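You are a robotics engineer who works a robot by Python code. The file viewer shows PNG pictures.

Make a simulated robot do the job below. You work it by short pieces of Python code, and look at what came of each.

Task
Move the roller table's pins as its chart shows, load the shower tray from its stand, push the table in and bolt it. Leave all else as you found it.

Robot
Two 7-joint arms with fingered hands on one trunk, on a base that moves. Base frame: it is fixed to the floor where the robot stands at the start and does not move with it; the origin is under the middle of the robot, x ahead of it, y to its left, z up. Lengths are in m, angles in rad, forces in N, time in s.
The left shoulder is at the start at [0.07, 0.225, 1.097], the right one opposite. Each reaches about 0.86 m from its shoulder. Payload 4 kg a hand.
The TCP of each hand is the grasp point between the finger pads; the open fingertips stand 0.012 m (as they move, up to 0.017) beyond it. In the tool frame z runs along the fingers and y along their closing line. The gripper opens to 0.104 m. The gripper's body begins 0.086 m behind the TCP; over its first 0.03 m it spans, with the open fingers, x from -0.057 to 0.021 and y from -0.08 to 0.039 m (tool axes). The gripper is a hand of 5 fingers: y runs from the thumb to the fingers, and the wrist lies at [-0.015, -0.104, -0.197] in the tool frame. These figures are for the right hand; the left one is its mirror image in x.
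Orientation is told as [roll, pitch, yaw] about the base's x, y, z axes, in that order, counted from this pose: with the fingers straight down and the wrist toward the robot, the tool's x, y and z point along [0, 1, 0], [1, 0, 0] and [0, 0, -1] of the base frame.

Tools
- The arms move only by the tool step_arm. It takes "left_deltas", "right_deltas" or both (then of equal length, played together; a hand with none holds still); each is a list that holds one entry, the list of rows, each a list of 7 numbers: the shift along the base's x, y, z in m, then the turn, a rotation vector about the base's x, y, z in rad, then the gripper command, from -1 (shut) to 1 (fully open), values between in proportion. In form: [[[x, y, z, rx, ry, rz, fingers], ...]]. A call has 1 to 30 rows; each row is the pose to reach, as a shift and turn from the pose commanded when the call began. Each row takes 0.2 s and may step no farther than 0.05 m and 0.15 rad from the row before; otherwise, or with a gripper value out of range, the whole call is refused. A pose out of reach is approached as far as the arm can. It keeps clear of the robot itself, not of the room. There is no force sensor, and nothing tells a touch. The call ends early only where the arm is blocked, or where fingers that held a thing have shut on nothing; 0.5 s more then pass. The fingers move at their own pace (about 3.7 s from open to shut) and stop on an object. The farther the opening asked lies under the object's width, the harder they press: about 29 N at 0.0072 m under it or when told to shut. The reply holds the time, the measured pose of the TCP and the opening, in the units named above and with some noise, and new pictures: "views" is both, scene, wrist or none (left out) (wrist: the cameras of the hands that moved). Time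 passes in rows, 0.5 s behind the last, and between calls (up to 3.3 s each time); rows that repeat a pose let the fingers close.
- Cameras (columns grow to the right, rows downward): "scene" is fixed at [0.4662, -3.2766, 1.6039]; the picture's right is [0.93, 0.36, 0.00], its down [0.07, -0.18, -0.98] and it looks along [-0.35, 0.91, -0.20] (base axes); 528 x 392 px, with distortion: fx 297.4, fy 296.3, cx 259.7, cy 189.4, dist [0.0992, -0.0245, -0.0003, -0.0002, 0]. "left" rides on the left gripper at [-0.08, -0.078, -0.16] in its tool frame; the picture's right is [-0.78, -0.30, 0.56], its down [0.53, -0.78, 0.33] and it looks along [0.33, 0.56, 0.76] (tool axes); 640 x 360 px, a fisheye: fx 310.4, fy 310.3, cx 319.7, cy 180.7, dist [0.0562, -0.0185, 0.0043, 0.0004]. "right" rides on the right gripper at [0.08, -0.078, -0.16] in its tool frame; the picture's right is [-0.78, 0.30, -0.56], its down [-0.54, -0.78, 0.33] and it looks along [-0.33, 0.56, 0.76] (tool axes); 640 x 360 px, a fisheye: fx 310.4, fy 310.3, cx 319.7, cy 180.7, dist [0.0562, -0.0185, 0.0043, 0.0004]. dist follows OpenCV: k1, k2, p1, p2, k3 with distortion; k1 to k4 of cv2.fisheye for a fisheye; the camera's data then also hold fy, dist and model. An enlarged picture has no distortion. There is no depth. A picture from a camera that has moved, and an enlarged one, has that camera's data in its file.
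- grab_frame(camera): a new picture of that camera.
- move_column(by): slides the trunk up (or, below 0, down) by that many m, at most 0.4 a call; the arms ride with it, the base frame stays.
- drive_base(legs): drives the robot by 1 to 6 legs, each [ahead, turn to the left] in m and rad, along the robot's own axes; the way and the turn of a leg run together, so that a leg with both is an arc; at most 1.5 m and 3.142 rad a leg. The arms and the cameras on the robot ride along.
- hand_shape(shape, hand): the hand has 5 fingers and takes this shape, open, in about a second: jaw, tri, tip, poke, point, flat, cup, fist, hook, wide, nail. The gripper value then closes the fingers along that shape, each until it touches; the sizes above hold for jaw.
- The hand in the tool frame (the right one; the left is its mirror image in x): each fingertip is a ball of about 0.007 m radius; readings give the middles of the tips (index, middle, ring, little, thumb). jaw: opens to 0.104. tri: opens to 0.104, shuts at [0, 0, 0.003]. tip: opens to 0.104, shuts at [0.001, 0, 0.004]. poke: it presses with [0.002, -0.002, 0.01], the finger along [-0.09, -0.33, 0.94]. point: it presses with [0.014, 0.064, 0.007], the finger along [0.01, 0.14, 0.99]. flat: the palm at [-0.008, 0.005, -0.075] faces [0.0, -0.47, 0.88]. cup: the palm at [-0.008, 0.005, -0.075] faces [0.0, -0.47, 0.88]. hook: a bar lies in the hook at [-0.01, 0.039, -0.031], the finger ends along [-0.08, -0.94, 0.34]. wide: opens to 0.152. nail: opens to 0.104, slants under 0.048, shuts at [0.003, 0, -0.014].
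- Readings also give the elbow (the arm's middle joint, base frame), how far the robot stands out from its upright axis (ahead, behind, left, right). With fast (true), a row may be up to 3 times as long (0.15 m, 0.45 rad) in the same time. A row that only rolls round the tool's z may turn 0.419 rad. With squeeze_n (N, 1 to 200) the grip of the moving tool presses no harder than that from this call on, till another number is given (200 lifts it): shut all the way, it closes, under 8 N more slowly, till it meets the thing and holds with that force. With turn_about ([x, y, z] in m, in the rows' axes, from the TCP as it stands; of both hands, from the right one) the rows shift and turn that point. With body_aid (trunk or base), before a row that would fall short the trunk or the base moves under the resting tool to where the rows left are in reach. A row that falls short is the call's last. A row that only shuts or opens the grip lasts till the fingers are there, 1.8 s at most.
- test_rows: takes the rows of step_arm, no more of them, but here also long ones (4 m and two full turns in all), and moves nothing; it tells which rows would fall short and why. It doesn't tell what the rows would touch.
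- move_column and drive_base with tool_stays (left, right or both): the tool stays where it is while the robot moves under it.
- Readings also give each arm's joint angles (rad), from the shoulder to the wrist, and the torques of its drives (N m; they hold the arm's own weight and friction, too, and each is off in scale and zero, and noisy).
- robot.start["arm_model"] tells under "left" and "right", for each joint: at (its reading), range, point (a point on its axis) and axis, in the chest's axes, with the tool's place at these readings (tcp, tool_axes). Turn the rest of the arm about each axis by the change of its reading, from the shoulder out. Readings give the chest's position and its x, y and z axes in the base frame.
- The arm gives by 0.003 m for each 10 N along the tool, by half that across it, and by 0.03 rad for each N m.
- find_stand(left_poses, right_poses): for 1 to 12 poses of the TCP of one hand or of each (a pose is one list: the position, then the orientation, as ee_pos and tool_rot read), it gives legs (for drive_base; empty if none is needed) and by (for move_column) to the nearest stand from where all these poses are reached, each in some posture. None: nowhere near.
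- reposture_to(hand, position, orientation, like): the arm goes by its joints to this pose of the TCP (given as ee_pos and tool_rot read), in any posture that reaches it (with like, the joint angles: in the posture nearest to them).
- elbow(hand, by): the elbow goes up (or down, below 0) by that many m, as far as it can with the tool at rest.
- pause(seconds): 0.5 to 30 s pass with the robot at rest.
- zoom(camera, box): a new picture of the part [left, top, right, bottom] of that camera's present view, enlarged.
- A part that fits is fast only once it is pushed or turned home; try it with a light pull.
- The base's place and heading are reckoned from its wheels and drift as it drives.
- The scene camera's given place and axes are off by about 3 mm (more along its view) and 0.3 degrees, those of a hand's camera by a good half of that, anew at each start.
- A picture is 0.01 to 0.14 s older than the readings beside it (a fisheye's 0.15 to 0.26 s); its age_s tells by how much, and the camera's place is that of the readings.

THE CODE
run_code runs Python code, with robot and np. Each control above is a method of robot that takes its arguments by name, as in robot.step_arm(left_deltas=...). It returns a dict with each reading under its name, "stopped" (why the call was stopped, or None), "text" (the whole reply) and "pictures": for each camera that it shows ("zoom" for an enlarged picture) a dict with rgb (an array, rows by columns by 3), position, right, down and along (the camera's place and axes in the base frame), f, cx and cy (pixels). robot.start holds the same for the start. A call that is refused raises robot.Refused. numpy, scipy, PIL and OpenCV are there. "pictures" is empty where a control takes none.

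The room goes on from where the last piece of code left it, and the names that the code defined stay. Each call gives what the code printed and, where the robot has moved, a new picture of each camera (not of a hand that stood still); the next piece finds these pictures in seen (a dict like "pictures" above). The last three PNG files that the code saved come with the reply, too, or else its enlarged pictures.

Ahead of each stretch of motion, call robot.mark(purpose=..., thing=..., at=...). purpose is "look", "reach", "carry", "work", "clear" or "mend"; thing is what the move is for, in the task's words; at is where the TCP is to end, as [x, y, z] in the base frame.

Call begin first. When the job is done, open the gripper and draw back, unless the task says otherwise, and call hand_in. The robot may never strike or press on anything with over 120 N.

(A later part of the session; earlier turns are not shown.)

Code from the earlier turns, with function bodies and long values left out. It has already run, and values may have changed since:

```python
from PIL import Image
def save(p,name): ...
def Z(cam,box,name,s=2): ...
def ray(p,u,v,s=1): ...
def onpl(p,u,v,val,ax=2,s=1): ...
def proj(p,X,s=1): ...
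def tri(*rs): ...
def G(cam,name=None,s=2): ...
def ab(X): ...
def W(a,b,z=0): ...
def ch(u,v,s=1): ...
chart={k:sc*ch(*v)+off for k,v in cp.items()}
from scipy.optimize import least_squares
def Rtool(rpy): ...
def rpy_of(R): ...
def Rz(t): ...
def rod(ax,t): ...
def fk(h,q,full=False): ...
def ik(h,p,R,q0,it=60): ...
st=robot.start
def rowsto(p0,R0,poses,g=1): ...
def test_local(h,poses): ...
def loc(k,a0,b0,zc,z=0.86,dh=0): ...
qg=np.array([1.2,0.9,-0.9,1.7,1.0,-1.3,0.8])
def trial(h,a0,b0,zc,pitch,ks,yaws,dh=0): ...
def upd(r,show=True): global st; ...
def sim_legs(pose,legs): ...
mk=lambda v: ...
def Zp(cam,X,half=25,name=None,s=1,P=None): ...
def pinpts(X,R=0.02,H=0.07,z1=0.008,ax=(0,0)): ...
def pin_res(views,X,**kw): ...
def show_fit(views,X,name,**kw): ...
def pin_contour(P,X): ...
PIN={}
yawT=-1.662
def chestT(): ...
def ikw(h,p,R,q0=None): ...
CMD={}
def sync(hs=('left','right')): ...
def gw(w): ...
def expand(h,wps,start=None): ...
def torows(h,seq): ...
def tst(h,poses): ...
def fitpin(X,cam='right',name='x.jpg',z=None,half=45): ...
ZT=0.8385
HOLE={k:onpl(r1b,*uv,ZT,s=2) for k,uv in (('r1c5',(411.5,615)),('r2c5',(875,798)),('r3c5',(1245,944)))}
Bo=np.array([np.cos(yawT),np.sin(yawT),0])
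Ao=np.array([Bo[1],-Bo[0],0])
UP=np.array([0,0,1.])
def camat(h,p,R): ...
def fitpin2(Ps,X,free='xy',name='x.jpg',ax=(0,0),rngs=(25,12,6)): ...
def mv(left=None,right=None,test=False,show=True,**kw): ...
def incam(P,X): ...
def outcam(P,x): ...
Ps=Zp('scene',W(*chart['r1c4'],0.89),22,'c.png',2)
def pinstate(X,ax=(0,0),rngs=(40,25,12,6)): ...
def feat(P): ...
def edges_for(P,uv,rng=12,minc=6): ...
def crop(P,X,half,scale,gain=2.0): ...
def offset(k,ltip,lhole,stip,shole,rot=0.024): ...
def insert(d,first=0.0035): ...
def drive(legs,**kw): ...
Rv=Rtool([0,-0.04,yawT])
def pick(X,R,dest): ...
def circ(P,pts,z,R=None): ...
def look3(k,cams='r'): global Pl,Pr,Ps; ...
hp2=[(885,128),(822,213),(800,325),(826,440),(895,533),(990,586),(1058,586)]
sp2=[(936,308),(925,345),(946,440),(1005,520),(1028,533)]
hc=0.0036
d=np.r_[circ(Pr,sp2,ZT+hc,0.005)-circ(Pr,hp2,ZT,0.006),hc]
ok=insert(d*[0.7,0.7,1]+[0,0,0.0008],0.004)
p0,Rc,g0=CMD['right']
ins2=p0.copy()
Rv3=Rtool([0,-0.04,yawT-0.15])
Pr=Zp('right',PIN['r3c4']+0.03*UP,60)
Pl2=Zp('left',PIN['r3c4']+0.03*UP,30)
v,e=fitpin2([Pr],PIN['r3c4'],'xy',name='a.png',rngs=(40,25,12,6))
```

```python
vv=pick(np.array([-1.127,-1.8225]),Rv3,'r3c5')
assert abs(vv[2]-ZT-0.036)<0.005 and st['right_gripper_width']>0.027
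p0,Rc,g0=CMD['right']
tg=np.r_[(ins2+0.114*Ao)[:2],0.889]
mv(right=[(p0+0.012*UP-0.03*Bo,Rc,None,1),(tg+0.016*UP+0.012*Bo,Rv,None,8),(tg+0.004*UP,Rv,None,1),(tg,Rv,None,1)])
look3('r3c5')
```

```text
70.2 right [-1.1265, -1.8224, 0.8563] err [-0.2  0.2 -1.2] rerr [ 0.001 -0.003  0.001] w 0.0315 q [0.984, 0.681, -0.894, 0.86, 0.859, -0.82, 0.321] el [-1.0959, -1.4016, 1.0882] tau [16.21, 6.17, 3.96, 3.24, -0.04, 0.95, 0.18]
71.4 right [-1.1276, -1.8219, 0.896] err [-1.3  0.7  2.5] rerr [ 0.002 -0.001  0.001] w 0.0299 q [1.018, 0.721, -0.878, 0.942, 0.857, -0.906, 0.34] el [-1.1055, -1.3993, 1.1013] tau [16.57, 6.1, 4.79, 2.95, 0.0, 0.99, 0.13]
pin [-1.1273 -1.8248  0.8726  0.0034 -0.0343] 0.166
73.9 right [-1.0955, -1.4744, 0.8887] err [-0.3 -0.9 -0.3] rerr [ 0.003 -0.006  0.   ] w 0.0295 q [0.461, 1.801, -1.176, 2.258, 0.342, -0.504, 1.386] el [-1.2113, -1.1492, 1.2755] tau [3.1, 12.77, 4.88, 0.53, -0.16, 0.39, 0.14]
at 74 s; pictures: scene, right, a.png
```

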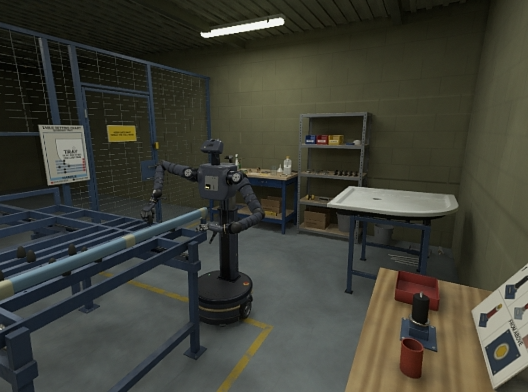

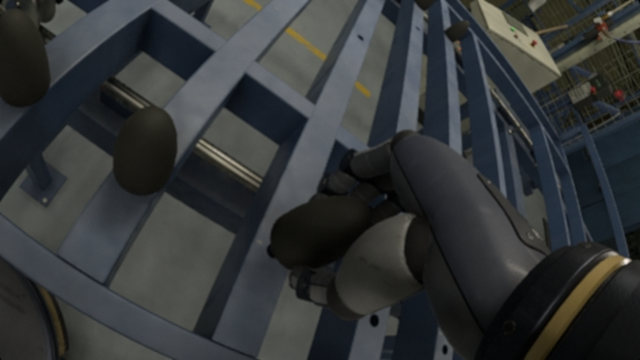

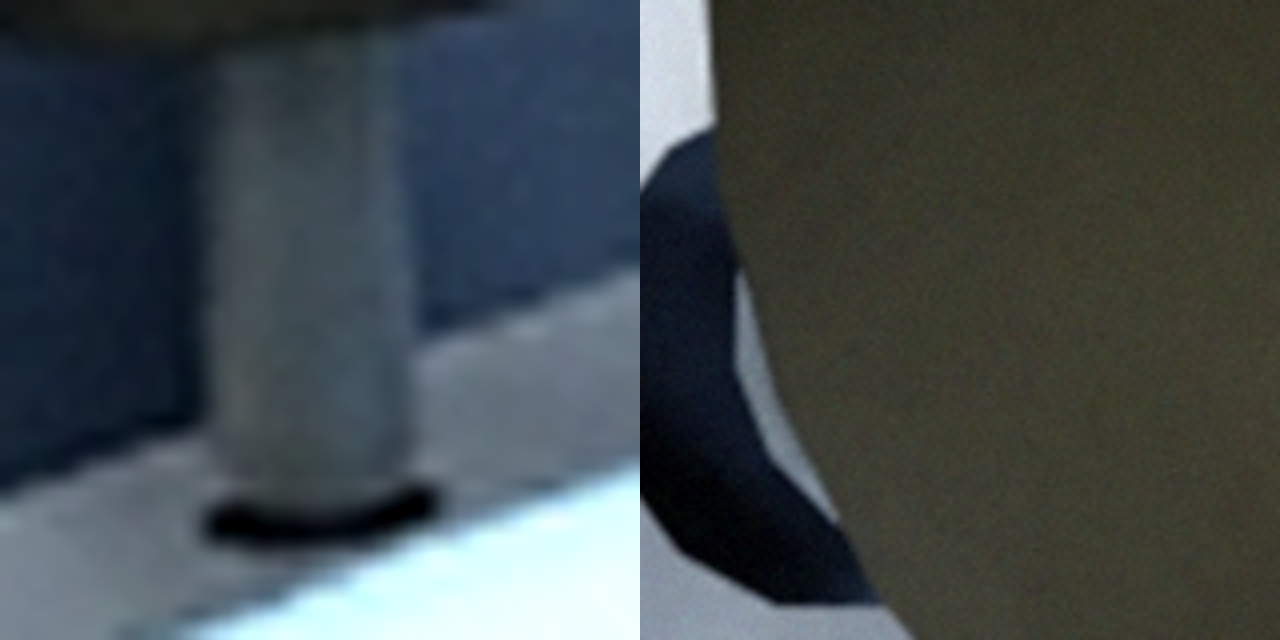

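```python
hp2=[(712,127),(668,155),(642,195),(642,500),(683,553),(778,604),(880,603)]; sp2=[(738,272),(733,362),(770,462),(835,522)]
hc=0.003
d=np.r_[circ(Pr,sp2,ZT+hc,0.005)-circ(Pr,hp2,ZT,0.006),hc]; print(d)
HOLE['r3c5']=np.r_[circ(Pr,hp2,ZT,0.006),ZT]
R3=G('right'); HOLE['r4c5']=onpl(R3,374,321,ZT); HOLE['r5c5']=onpl(R3,444,350,ZT); print(HOLE)
ok=insert(d*[0.7,0.7,1],0.0045); print(ok)
if not ok: look3('r3c5')
```

```text
[-0.001  -0.0002  0.003 ]
{'r1c5': array([-0.8666, -1.4963,  0.8385]), 'r2c5': array([-0.9803, -1.4854,  0.8385]), 'r3c5': array([-1.0917, -1.4729,  0.8385]), 'r4c5': array([-1.2004, -1.4473,  0.8385]), 'r5c5': array([-1.3114, -1.4367,  0.8385])}
74.9 right [-1.0957, -1.475, 0.8821] err [-1.2 -1.6 -1.2] rerr [ 0.004 -0.004  0.   ] w 0.0297 q [0.461, 1.787, -1.19, 2.246, 0.318, -0.504, 1.398] el [-1.211, -1.1499, 1.2752] tau [3.46, 12.52, 4.4, 0.72, -0.26, 0.53, 0.21]
76.2 right [-1.0947, -1.4732, 0.8588] err [-0.2  0.2  0.5] rerr [ 0.004 -0.004  0.   ] w 0.0303 q [0.464, 1.73, -1.248, 2.204, 0.211, -0.508, 1.464] el [-1.2178, -1.1601, 1.2582] tau [3.25, 13.24, 4.45, 1.18, -0.27, 0.33, 0.16]
True
at 76 s; pictures: scene, right
```

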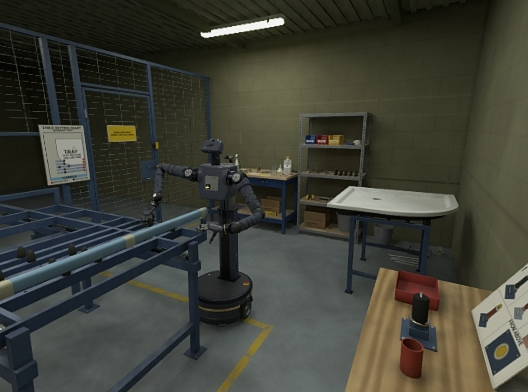

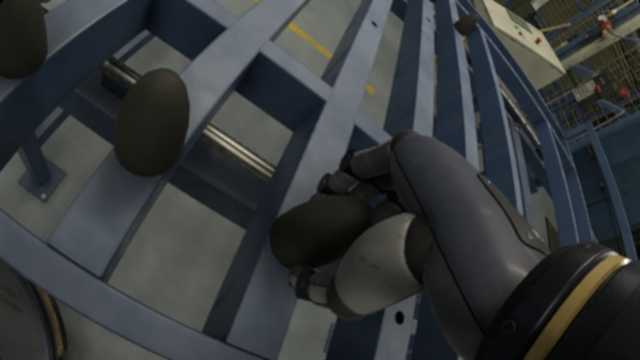

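```python
p0,Rc,g0=CMD['right']; ins3=p0.copy()
PIN['r2c3']=np.array([-1.0147,-1.8315,ZT])+0.233*Bo; PIN['r1c3']=PIN['r2c3']-0.114*Ao
HOLE['r4c5']=HOLE['r3c5']+0.113*Ao-0.015*Bo; HOLE['r5c5']=HOLE['r4c5']+0.113*Ao
b0=np.array(st['robot x, y, heading'])
def fromstand(b1,b0,dz=0):
    Rr=Rz(b0[2]-b1[2])
    return lambda p,R:(Rr@(np.array(p)-[b1[0],b1[1],dz])+[b0[0],b0[1],0],Rr@R)
for leg in ([0.17,0.11],[0.185,0.04]):
    b1=sim_legs(b0,[leg]); T=fromstand(b1,b0)
    Rp_=Rtool([0,-0.06,yawT])
    for yw in (0.3,0,-0.4,-0.8):
        Rh=Rtool([0,-0.06,yawT+yw])
        seq=[(p0+0.08*UP,Rc)]+[T(*x) for x in [(PIN['r2c3']+0.11*UP,Rp_),(PIN['r2c3']+0.019*UP,Rp_),(PIN['r2c3']+0.06*UP,Rp_),(HOLE['r4c5']+0.07*UP+0.2*Bo,Rtool([0,-0.06,yawT+yw*0.6])),(HOLE['r4c5']+0.06*UP,Rh),(HOLE['r4c5']+0.019*UP,Rh),(HOLE['r4c5']+0.1*UP,Rh),
            (PIN['r1c3']+0.11*UP,Rp_),(PIN['r1c3']+0.019*UP,Rp_),(PIN['r1c3']+0.06*UP,Rp_),(HOLE['r5c5']+0.06*UP,Rh),(HOLE['r5c5']+0.019*UP,Rh)]]
        print(leg,yw,tst('right',seq)[:200], ikw('right',*seq[6])[0].round(2), ikw('right',*seq[9],qg)[0].round(2))
```

```text
[0.17, 0.11] 0.3 right hand would fall short: row 9, 10, 11, 12 (row 9: joint 2, 5 at its end (1 is at the shoulder); short by 0.221 m and 0.105 rad; another posture of the arm reaches the last pose; with body_aid the [ 1.47  2.51 -2.17  1.9  -0.78  0.56  1.67] [ 1.09  0.48 -1.08  0.8   0.75 -0.82  0.55]
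[0.17, 0.11] 0 every row is in reach [ 1.41  2.55 -2.21  2.02 -0.89  0.28  2.  ] [ 1.09  0.48 -1.08  0.8   0.75 -0.82  0.55]
[0.17, 0.11] -0.4 right hand would fall short: row 9, 10, 11, 12 (row 9: joint 1, 2 at its end (1 is at the shoulder); short by 0.076 m and 0.052 rad; another posture of the arm reaches the last pose; with body_aid the [ 0.96  2.3  -2.24  2.17 -0.96 -0.39  2.57] [ 1.09  0.48 -1.08  0.8   0.75 -0.82  0.55]
[0.17, 0.11] -0.8 every row is in reach [ 0.66  2.13 -2.09  2.3  -0.51 -0.79  2.65] [ 1.09  0.48 -1.08  0.8   0.75 -0.82  0.55]
[0.185, 0.04] 0.3 right hand would fall short: row 9, 10, 11, 12 (row 9: joint 2, 5 at its end (1 is at the shoulder); short by 0.258 m and 0.122 rad; another posture of the arm reaches the last pose; with body_aid the [ 1.42  2.44 -2.18  1.95 -0.75  0.51  1.65] [ 1.1   0.4  -1.11  0.81  0.72 -0.83  0.57]
[0.185, 0.04] 0 every row is in reach [ 1.4   2.49 -2.21  2.06 -0.99  0.26  2.08] [ 1.1   0.4  -1.11  0.81  0.72 -0.83  0.57]
[0.185, 0.04] -0.4 every row is in reach [ 0.92  2.25 -2.19  2.21 -0.91 -0.41  2.51] [ 1.1   0.4  -1.11  0.81  0.72 -0.83  0.57]
[0.185, 0.04] -0.8 right hand would fall short: row 9 (row 9: joint 4 at its end (1 is at the shoulder); short by 0.613 m and 0.716 rad; another posture of the arm reaches the last pose; with body_aid the robot looks fo [ 0.64  2.1  -2.03  2.33 -0.48 -0.82  2.58] [ 1.1   0.4  -1.11  0.81  0.72 -0.83  0.57]
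at 76 s; pictures: scene
```

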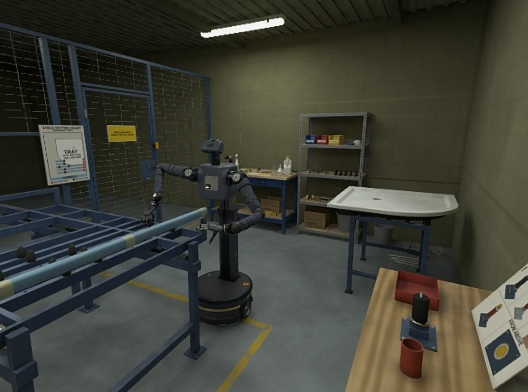

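```python
leg=[0.165,0.04]; b1=sim_legs(b0,[leg]); T=fromstand(b1,b0)
robot.mark(purpose='clear',thing="roller table's pin",at=list(map(float,p0+0.085*UP)))
mv(right=[(p0-0.0005*UP,Rc,gw(0.064),1),(p0+0.085*UP+0.005*Bo,Rc,None,3)])
Ph=Zp('right',HOLE['r5c5'],60,'c.png'); 
robot.mark(purpose='reach',thing="roller table's pin",at=list(map(float,PIN['r2c3']+0.019*UP)))
mv(right=[(*T(PIN['r2c3']+0.115*UP,Rv),None,9)])
drive([leg])
def findpin(k):
    Pr=Zp('right',PIN[k]+0.03*UP,60)
    v,e=fitpin2([Pr],PIN[k],'xy',name='a.png',rngs=(40,25,12,6)); print(v,e,PIN[k]); return v
v=findpin('r2c3')
```

```text
78.5 right [-1.0924, -1.4765, 0.942] err [ 2.6  1.9 -1.3] rerr [ 0.004 -0.004  0.   ] w 0.0653 q [0.428, 1.929, -1.014, 2.327, 0.6, -0.492, 1.244] el [-1.2011, -1.1371, 1.3193] tau [2.54, 13.02, 4.73, 0.13, -0.19, 0.6, 0.09]
81.1 right [-1.06, -1.8845, 0.9549] err [ 1.5 -1.2  1.4] rerr [ 0.003 -0.001  0.   ] w 0.0654 q [1.197, 0.468, -0.756, 0.681, 0.782, -0.997, 0.134] el [-1.0389, -1.4613, 1.1284] tau [18.03, 3.49, 2.6, 4.5, -0.01, 1.09, 0.19]
stopped None t 83.2 base [-0.6634, -1.2911, -1.585] chest [-0.6668, -1.2903, 1.2263]
left [-0.443, -1.8464, 0.921] [0.004, -0.8, -2.724] w 0.1039 q [0.307, 0.71, -0.23, 1.4, 2.152, -1.084, -1.475] el [-0.2324, -1.4627, 0.9913] tau [12.03, 11.88, 4.64, 5.61, 1.25, 0.16, -0.03]
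right [-1.037, -2.064, 0.9541] [0.001, -0.04, -1.663] w 0.0654 q [1.194, 0.468, -0.756, 0.684, 0.78, -0.991, 0.136] el [-1.0325, -1.6399, 1.1278] tau [18.85, 3.57, 2.76, 4.68, 0.06, 1.02, 0.2]
[-1.0363 -2.0597  0.8385  0.      0.    ] 0.153 [-1.0359 -2.0635  0.8385]
at 83 s; pictures: scene, right, left, c.png, a.png
```

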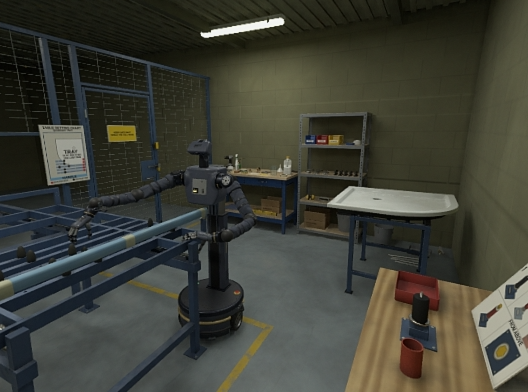

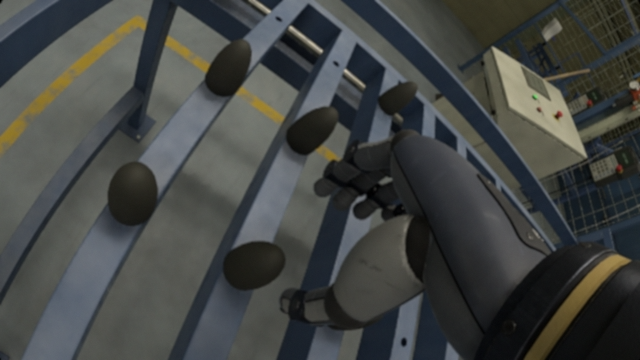

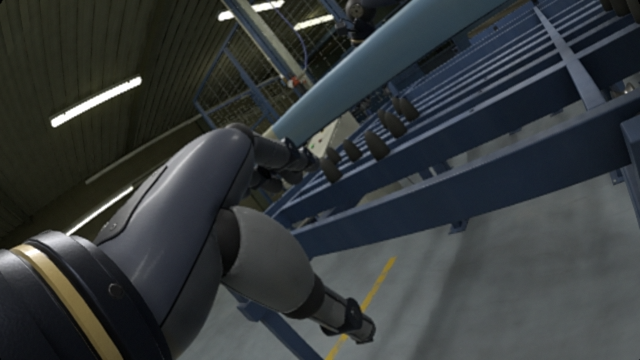

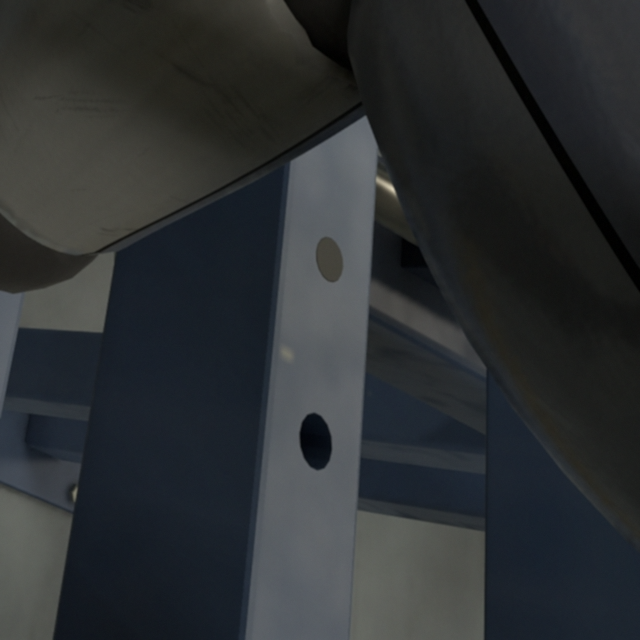

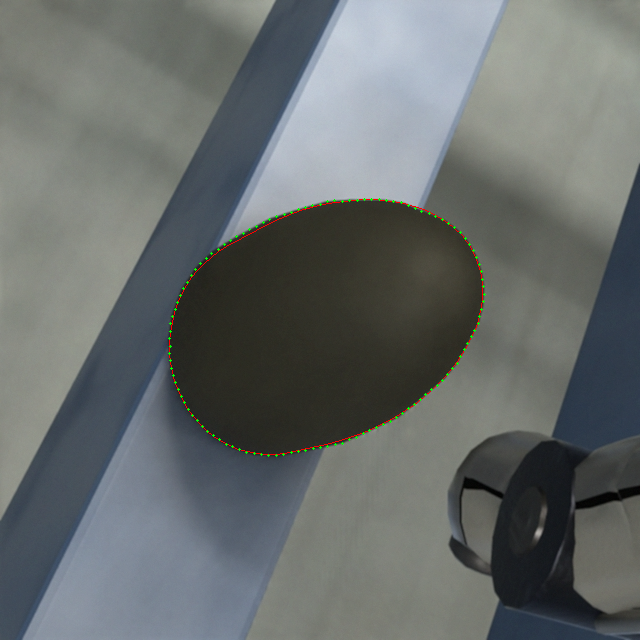

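```python
PIN['r2c3']=v[:3].copy(); v1=findpin('r1c3'); PIN['r1c3']=v1[:3].copy()
Rh=Rtool([0,-0.04,yawT-0.6])
def carrypath(p0,k,z=0.8905):
    tg=np.r_[HOLE[k][:2],z]+np.array([-0.002,0.0,0])
    return [(p0+0.012*UP-0.035*Bo,Rv,None,1),(p0+0.018*UP-0.13*Bo+0.03*Ao,Rtool([0,-0.04,yawT-0.08]),None,3),(tg+0.022*UP+0.2*Bo-0.03*Ao,Rtool([0,-0.04,yawT-0.4]),None,8),(tg+0.016*UP+0.012*Bo,Rh,None,6),(tg+0.004*UP,Rh,None,1),(tg,Rh,None,1)]
gp=PIN['r2c3']+0.019*UP
path=carrypath(gp+0.036*UP,'r4c5')
t=tst('right',[(gp,Rv),(gp+0.036*UP,Rv)]+[(w[0],w[1]) for w in path]+[(path[-1][0]-0.035*UP,Rh)]); print(t)
if 'short' not in t:
    vv=pick(PIN['r2c3'],Rv,'r4c5')
    assert abs(vv[2]-ZT-0.036)<0.006 and st['right_gripper_width']>0.027
    mv(right=carrypath(CMD['right'][0],'r4c5')); look3('r4c5')
```

```text
[-0.9208 -2.0705  0.8385  0.      0.    ] 0.179 [-0.9224 -2.0739  0.8385]
every row is in reach
86.2 right [-1.0367, -2.0602, 0.8552] err [-1.1 -0.5 -2.3] rerr [-0.    -0.001 -0.001] w 0.0311 q [1.112, 0.375, -0.731, 0.456, 0.791, -0.761, 0.033] el [-1.0025, -1.6428, 1.1022] tau [18.41, 3.88, 1.86, 4.41, 0.17, 1.16, 0.15]
87.4 right [-1.0356, -2.0598, 0.8941] err [ 0.  -0.1  0.6] rerr [ 0.     0.001 -0.001] w 0.0308 q [1.114, 0.435, -0.731, 0.616, 0.759, -0.873, 0.11] el [-1.0212, -1.6339, 1.1039] tau [19.26, 3.75, 2.65, 4.72, 0.09, 1.03, 0.19]
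pin [-1.0368 -2.0611  0.8715 -0.0004  0.0118] 0.162
91.6 right [-1.2049, -1.4488, 0.8906] err [ 0.  -1.1  0.1] rerr [-0.002 -0.006  0.   ] w 0.0308 q [0.812, 2.272, -1.993, 2.328, -0.387, -0.504, 2.257] el [-1.1517, -1.2039, 1.3562] tau [-4.11, 9.8, 2.86, 0.26, -0.07, -0.28, 0.12]
at 92 s; pictures: scene, right, a.png
```

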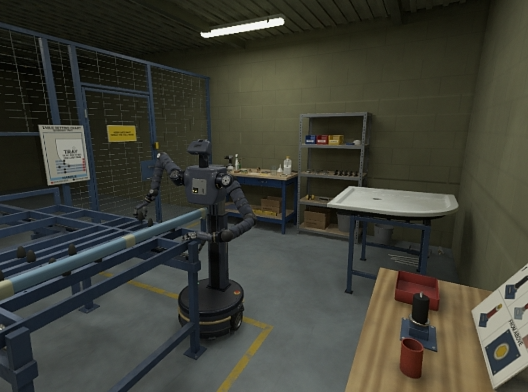

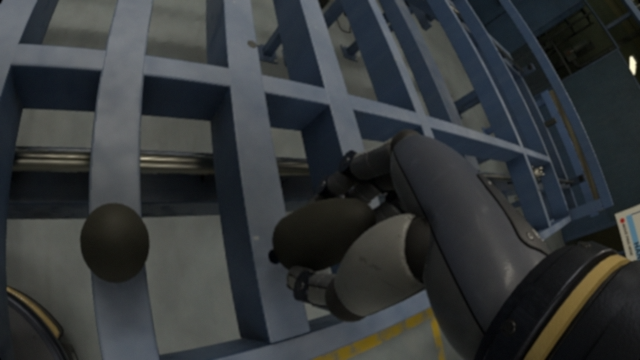

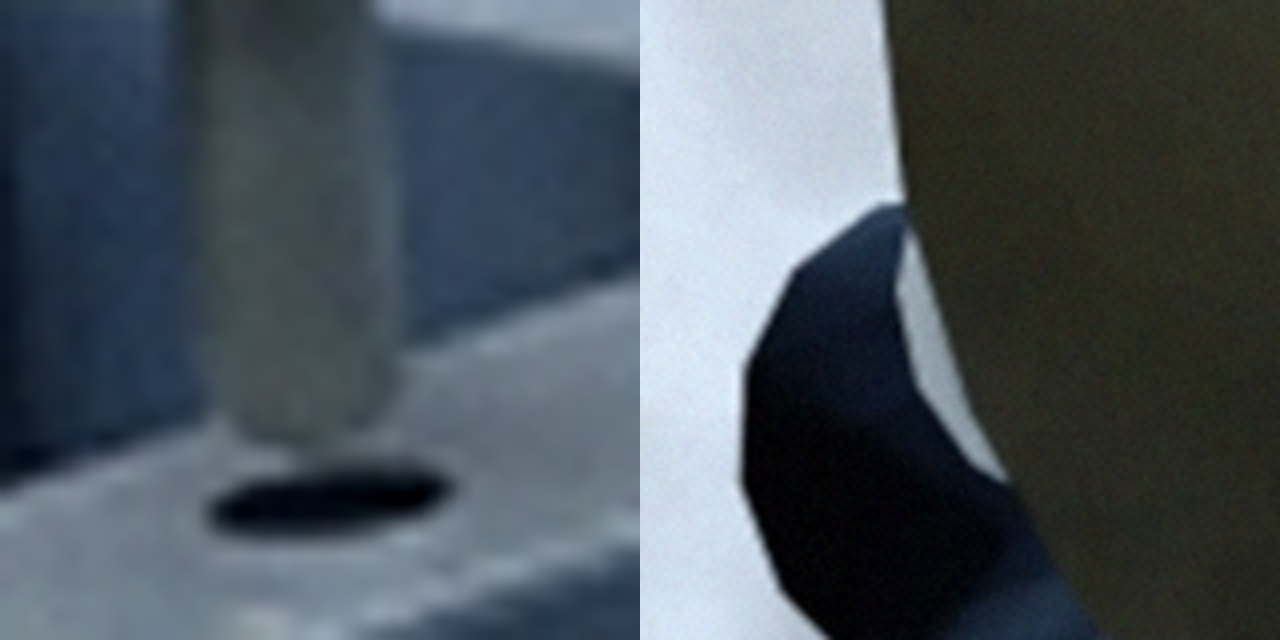

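```python
hp2=[(885,203),(795,270),(745,372),(742,485),(780,590),(830,638)]; sp2=[(907,228),(895,290),(915,383),(970,463),(1005,484)]
hc=0.0058
d=np.r_[circ(Pr,sp2,ZT+hc,0.005)-circ(Pr,hp2,ZT,0.006),hc]; print(d,proj(Ps,W(*chart['r4c5'],0.84)+d)-proj(Ps,W(*chart['r4c5'],0.84)))
HOLE['r4c5']=np.r_[circ(Pr,hp2,ZT,0.006),ZT]
p0,Rc,g0=CMD['right']
mv(right=[(p0-d*[0.85,0.85,0]-0.0025*UP,Rc,None,1)]); look3('r4c5')
```

```text
[-0.0009 -0.0022  0.0058] [[-51.969  -95.8852]]
92.1 right [-1.2036, -1.445, 0.8883] err [0.6 0.8 0.3] rerr [-0.001 -0.004  0.   ] w 0.0308 q [0.82, 2.269, -2.007, 2.328, -0.396, -0.511, 2.257] el [-1.1547, -1.2043, 1.3561] tau [-3.66, 9.79, 2.69, 0.29, -0.2, -0.25, 0.2]
at 92 s; pictures: scene, a.png
```

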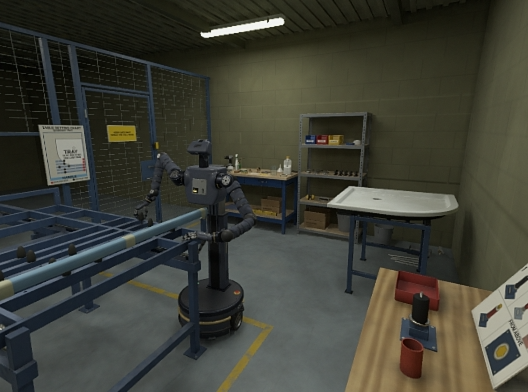

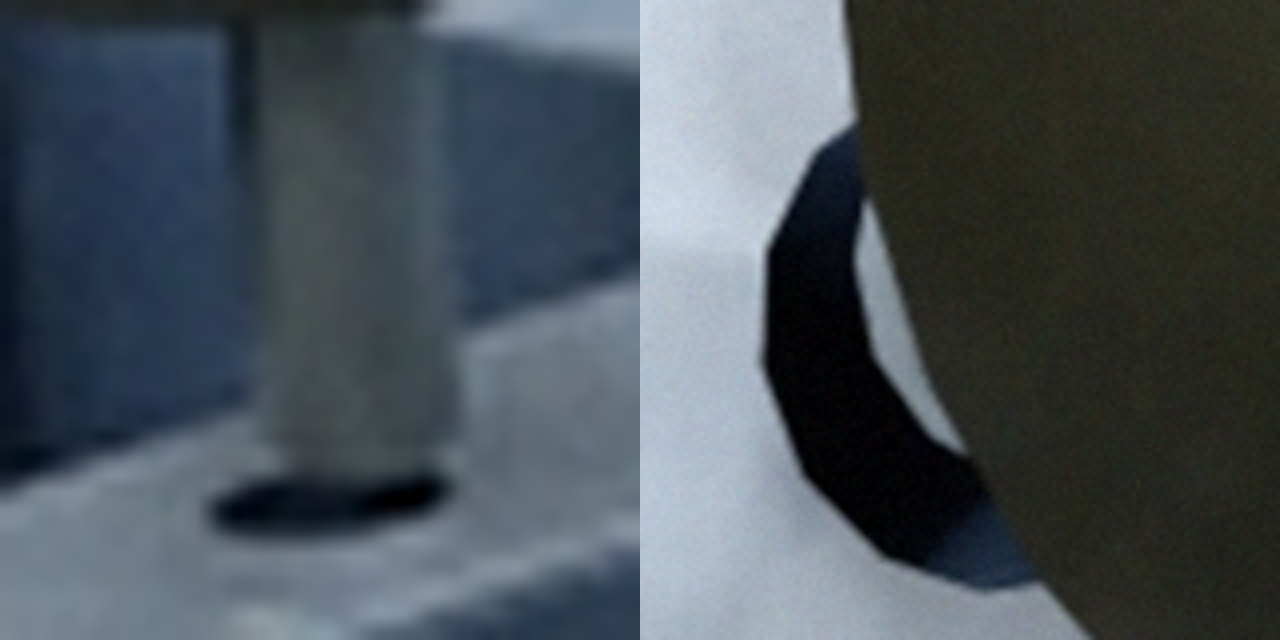

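```python
def offs(k,hp2,sp2,sd):
    Hs=W(*chart[k],0.84)
    D=lambda hc:np.r_[circ(Pr,sp2,ZT+hc,0.005)-circ(Pr,hp2,ZT,0.006),hc]
    hs=np.arange(0.001,0.012,0.0002); e=[((proj(Ps,Hs+D(h))-proj(Ps,Hs))[0]-sd)*[1,0.5] for h in hs]
    i=np.argmin(np.linalg.norm(e,axis=1)); print(D(hs[i]),e[i]); return D(hs[i])
hp2=[(855,125),(815,155),(767,250),(762,360),(803,475),(885,560),(985,592),(1040,582)]; sp2=[(866,200),(853,260),(872,355),(930,437),(968,457)]
d=offs('r4c5',hp2,sp2,(33,-75))
ok=insert(d*[0.8,0.8,1],0.004); print(ok)
if not ok: look3('r4c5')
```

```text
[ 0.0018 -0.0007  0.0068] [-25.5199 -20.9579]
93.0 right [-1.2043, -1.4444, 0.879] err [1.3 0.9 0. ] rerr [-0.001 -0.004  0.   ] w 0.0307 q [0.845, 2.244, -2.039, 2.304, -0.412, -0.518, 2.264] el [-1.1591, -1.2081, 1.3488] tau [-3.71, 9.71, 2.65, 0.03, -0.13, -0.28, 0.15]
94.5 right [-1.2062, -1.4463, 0.8545] err [-0.6 -1.   1. ] rerr [-0.003 -0.003  0.   ] w 0.0307 q [0.916, 2.176, -2.129, 2.255, -0.454, -0.557, 2.283] el [-1.1704, -1.2072, 1.325] tau [-3.92, 7.93, 1.54, 0.75, -0.01, 0.06, 0.1]
True
at 94 s; pictures: scene, right
```

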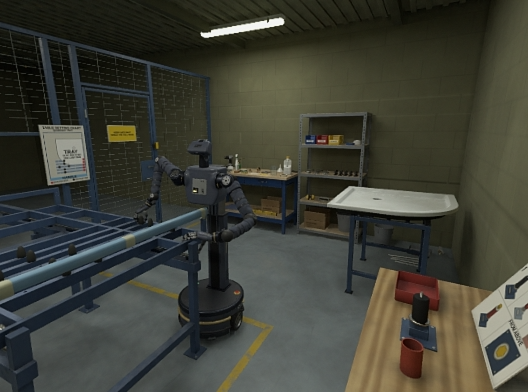

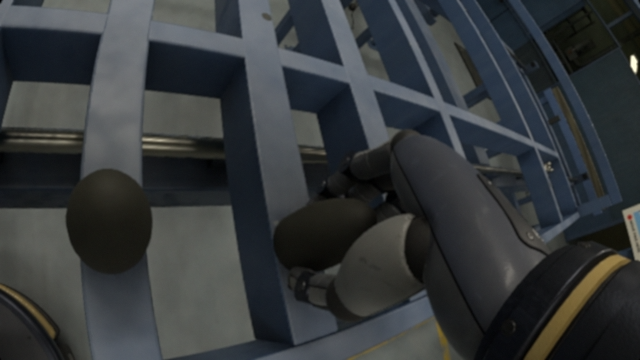

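```python
p0,Rc,g0=CMD['right']; ins4=p0.copy()
robot.mark(purpose='clear',thing="roller table's pin",at=list(map(float,p0+0.09*UP)))
mv(right=[(p0+0.001*UP,Rc,gw(0.064),1),(p0+0.09*UP+0.005*Bo,Rc,None,3)])
zf1=Z('right',[300,0,480,130],'b.png'); zf2=Z('right',[480,60,600,240],'c.png')
robot.mark(purpose='reach',thing="roller table's pin",at=list(map(float,PIN['r1c3']+0.019*UP)))
path=[(p0+0.1*UP+0.2*Bo-0.04*Ao,Rtool([0,-0.04,yawT-0.4]),None,5),(PIN['r1c3']+0.11*UP,Rv,None,11)]
t=tst('right',[(w[0],w[1]) for w in path]+[(PIN['r1c3']+0.019*UP,Rv)]); print(t)
if 'short' not in t: mv(right=path)
```

```text
95.9 right [-1.2031, -1.4522, 0.9444] err [ 2.9 -2.   0.9] rerr [-0.001 -0.004  0.   ] w 0.0634 q [0.67, 2.421, -1.792, 2.407, -0.272, -0.405, 2.244] el [-1.1243, -1.2016, 1.4059] tau [-3.36, 10.04, 2.28, -0.99, -0.18, -0.12, 0.14]
every row is in reach
100.5 right [-0.9217, -2.0709, 0.9481] err [-0.9 -0.4 -0.4] rerr [ 0.001 -0.004 -0.001] w 0.0634 q [1.175, 0.326, -0.812, 0.782, 0.62, -1.052, 0.391] el [-0.9905, -1.6525, 1.1149] tau [18.5, 2.45, 3.17, 4.57, -0.17, 1.06, 0.21]
at 100 s; pictures: scene, right, b.png, c.png
```

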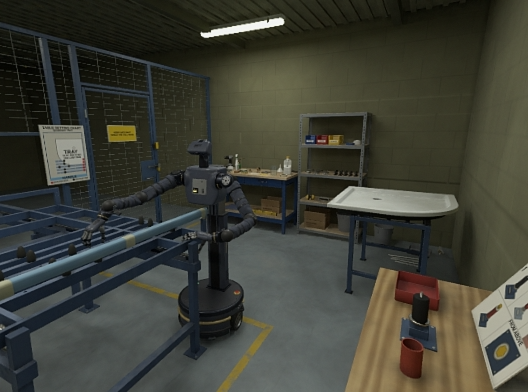

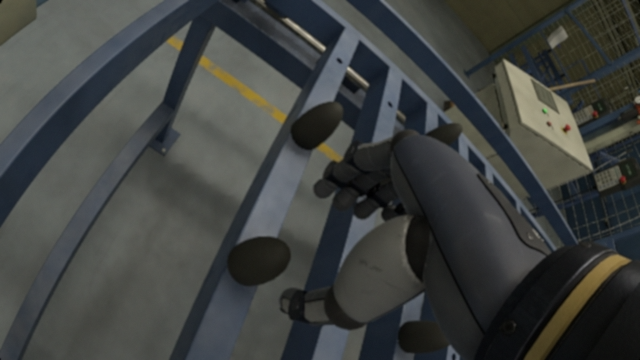

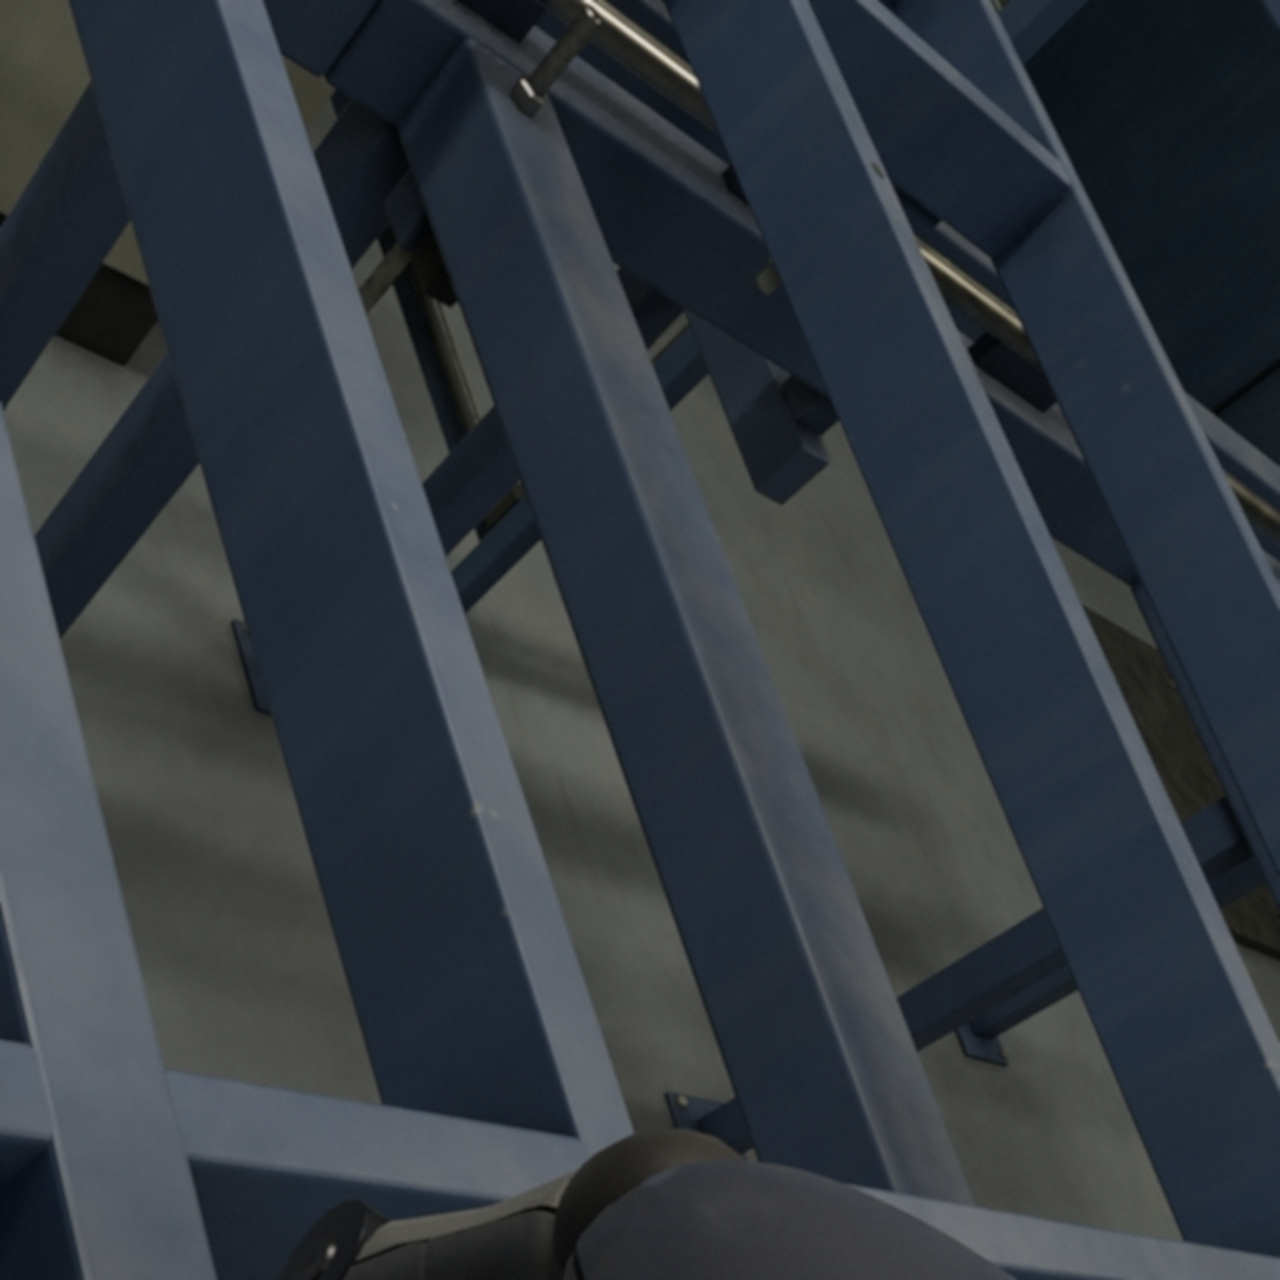

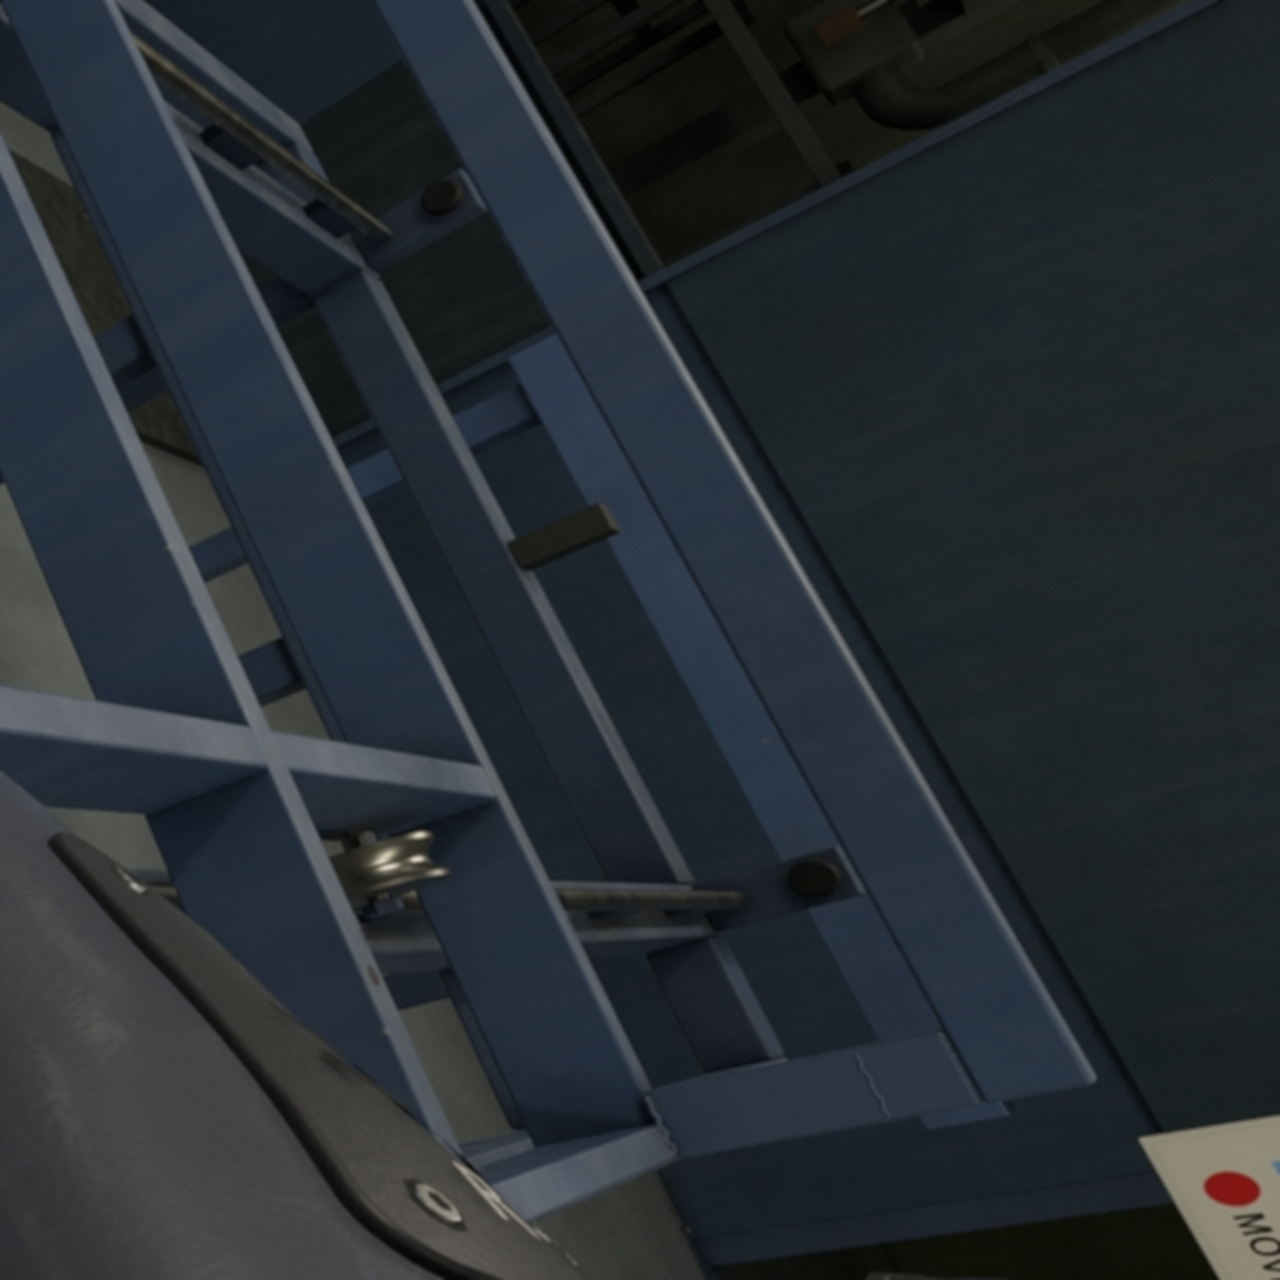

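```python
v=findpin('r1c3'); PIN['r1c3']=v[:3].copy()
HOLE['r5c5']=np.r_[ins4[:2]+[0.002,0],ZT]+0.114*Ao
print(HOLE['r5c5'],onpl(Ph,316,441,ZT))
gp=PIN['r1c3']+0.019*UP
path=carrypath(gp+0.036*UP,'r5c5',0.8895)
t=tst('right',[(gp,Rv),(gp+0.036*UP,Rv)]+[(w[0],w[1]) for w in path]+[(path[-1][0]-0.035*UP,Rh)]); print(t)
if 'short' not in t:
    vv=pick(PIN['r1c3'],Rv,'r5c5')
    assert abs(vv[2]-ZT-0.036)<0.006 and st['right_gripper_width']>0.027
    mv(right=carrypath(CMD['right'][0],'r5c5',0.8895))
```

```text
[-0.924  -2.0699  0.8385  0.      0.    ] 0.242 [-0.9208 -2.0705  0.8385]
[-1.3171 -1.4349  0.8385] [-1.3198 -1.4387  0.8385]
every row is in reach
103.3 right [-0.9229, -2.0716, 0.8549] err [ 0.4 -1.8 -2.6] rerr [ 0.003 -0.002 -0.001] w 0.0325 q [1.1, 0.241, -0.808, 0.557, 0.595, -0.822, 0.339] el [-0.9579, -1.6529, 1.0916] tau [18.72, 1.78, 2.08, 5.01, 0.02, 0.97, 0.19]
104.5 right [-0.9227, -2.0707, 0.8937] err [ 0.6 -0.9  0.2] rerr [ 0.001 -0.002 -0.001] w 0.0306 q [1.112, 0.288, -0.796, 0.689, 0.588, -0.932, 0.37] el [-0.9759, -1.6508, 1.0984] tau [19.29, 2.76, 2.95, 4.95, -0.03, 0.99, 0.19]
pin [-0.9233 -2.0716  0.8739 -0.007   0.0003] 0.236
109.5 right [-1.3197, -1.4351, 0.8893] err [-0.6 -0.2 -0.2] rerr [ 0.002 -0.001 -0.002] w 0.0298 q [1.047, 2.293, -1.993, 1.943, 0.229, -0.133, 1.588] el [-1.1485, -1.1734, 1.3186] tau [-4.89, 9.22, 4.58, -1.22, 0.02, 0.21, 0.15]
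at 109 s; pictures: scene, right, a.png
```

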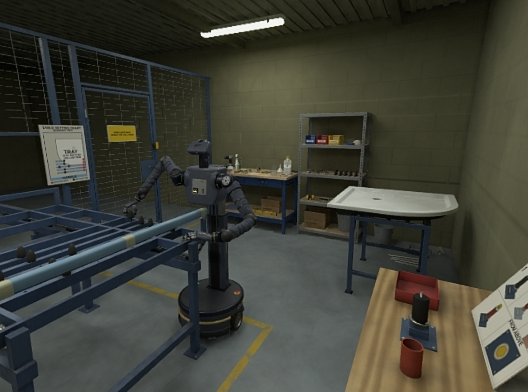

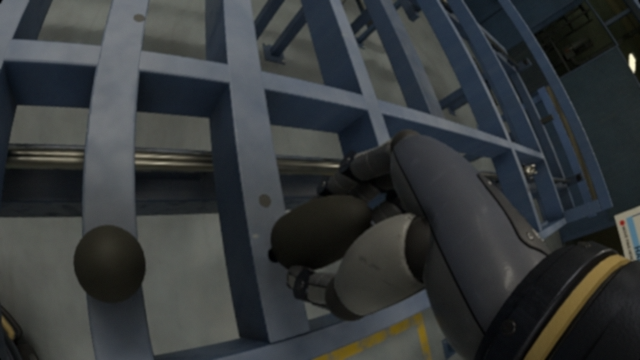

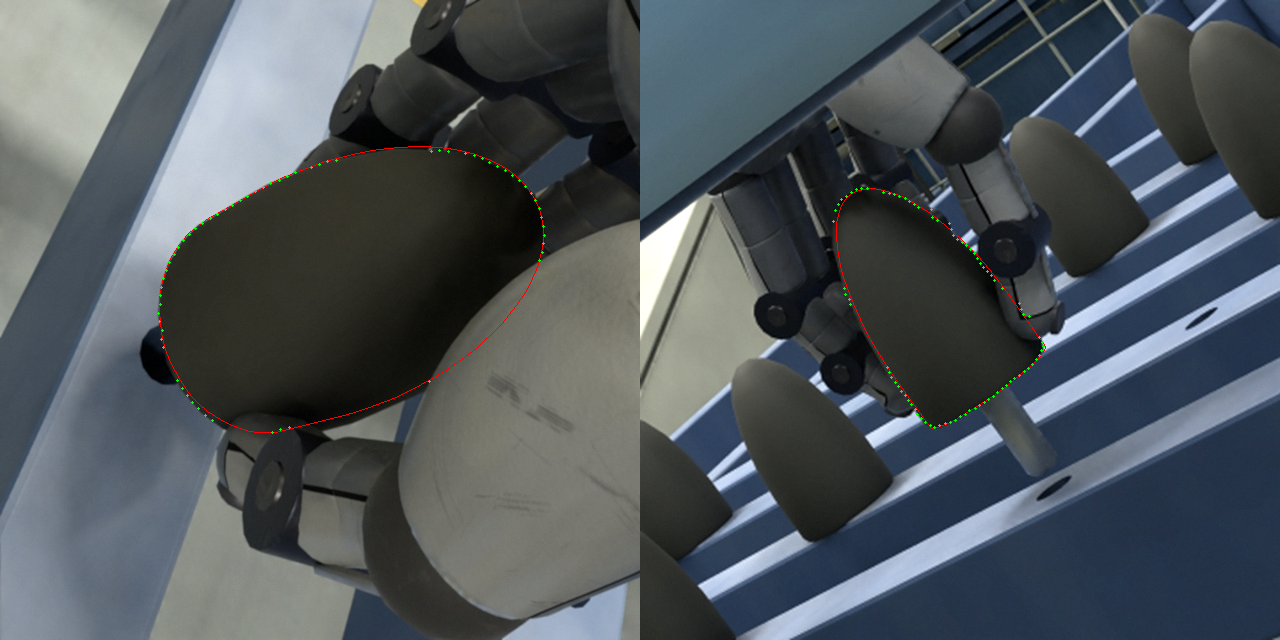

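```python
look3('r5c5')
```

```text
at 109 s; pictures: a.png
```

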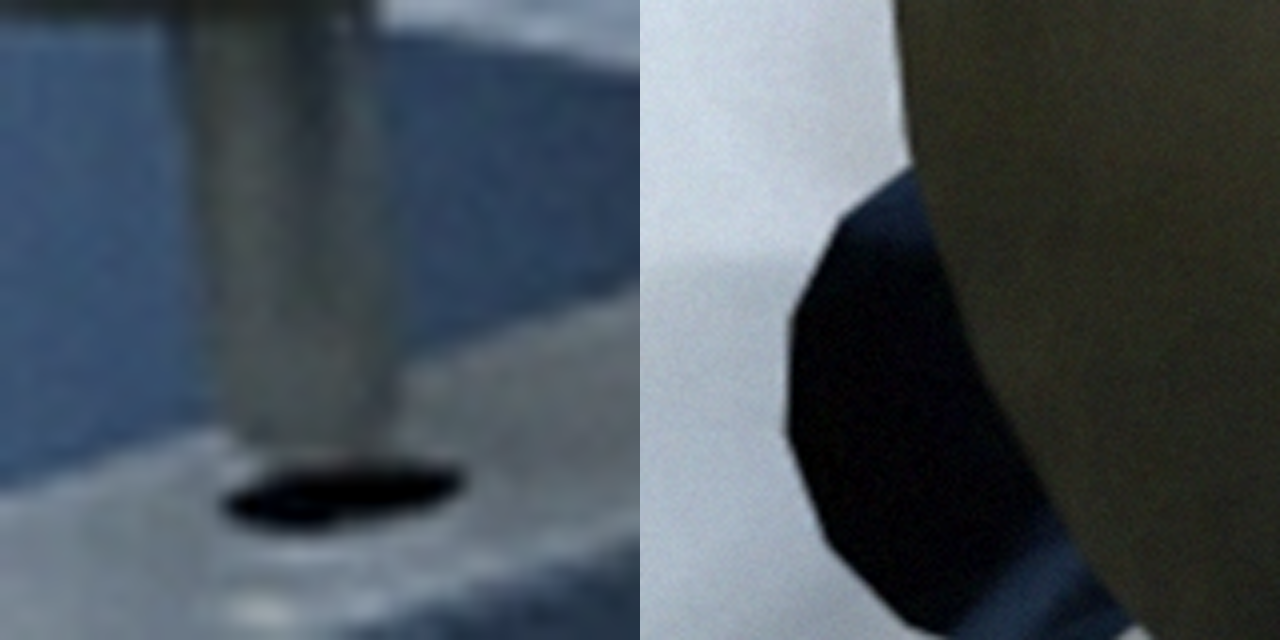

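```python
P=G('left'); print(proj(P,HOLE['r5c5']))
u,v=proj(P,HOLE['r5c5'])[0]
try:
    Pl0=Z('left',[int(u-8),max(0,int(v-8)),int(u+8),max(4,int(v+8))],'b.png',1)
    Pl=crop(Pl0,HOLE['r5c5']+0.005*UP,40,8); Image.fromarray(Pl['rgb']).save('c.png')
except Exception as ex: print(ex)
X=np.array(st['right_ee_pos'])-0.019*UP
Pr2=Zp('right',X+0.02*UP,80); print(fitpin2([Pr2],X,'xyab',name='a.png'))
hp2=[(912,167),(840,218),(790,320),(784,433),(825,543),(908,628)]; print(circ(Pr,hp2,ZT,0.006))
```

```text
[[596.2379   0.6246]]
(array([-1.3193, -1.4357,  0.8703,  0.0203,  0.0066]), 0.167)
[-1.3178 -1.4328]
at 109 s; pictures: b.png, c.png, a.png
```

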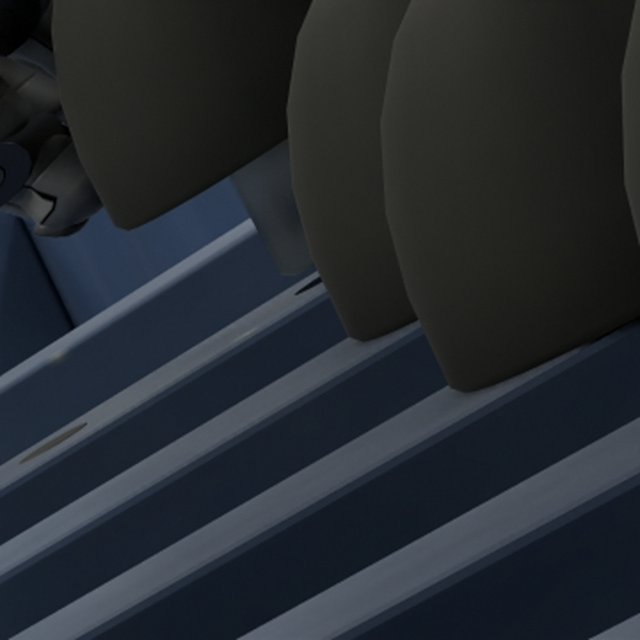

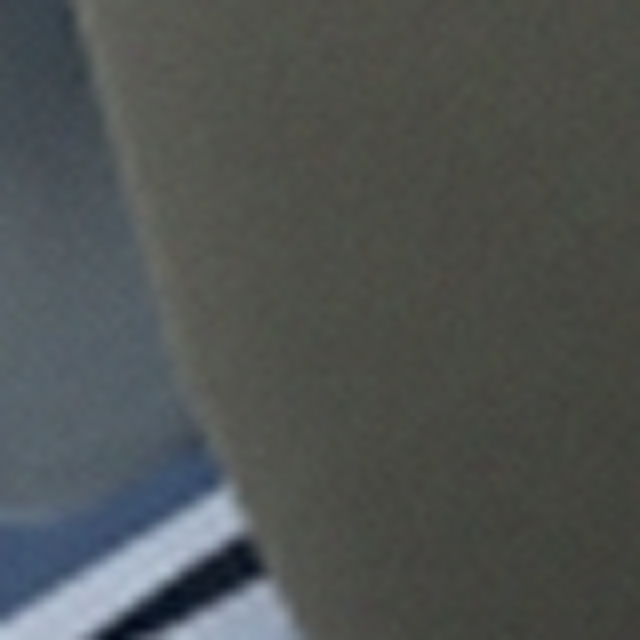

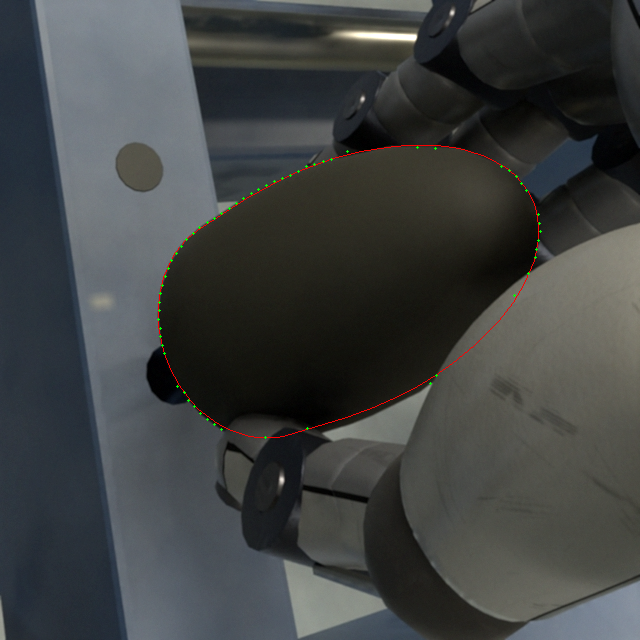

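```python
Hc=np.r_[circ(Pr,hp2,ZT,0.006),ZT]; Hs=W(*chart['r5c5'],0.84)
vd=Hc-Pl0['position']; side=np.cross(UP,vd); side/=np.linalg.norm(side)
def res(d):
    a=(proj(Pl0,Hc+d+0.005*side)-proj(Pl0,Hc+0.006*side))[0]-[-19,-24]
    b=(proj(Ps,Hs+d)-proj(Ps,Hs))[0]-[-35,-90]
    return np.r_[a/1.5,b/[5,15]]
s=least_squares(res,np.zeros(3),x_scale=0.001); print(s.x,s.fun)
for uv in ((940,250),(985,385),(1020,450)): print(onpl(Pr,uv[0]-640,uv[1],ZT+s.x[2])-Hc)
```

```text
[ 0.0003 -0.002   0.0069] [ 0.2217  0.5934  0.0508 -1.5399]
[ 0.0046 -0.0033  0.0069]
[ 0.0043 -0.0001  0.0069]
[0.0038 0.0015 0.0069]
at 109 s; pictures: none, as the robot has not moved
```

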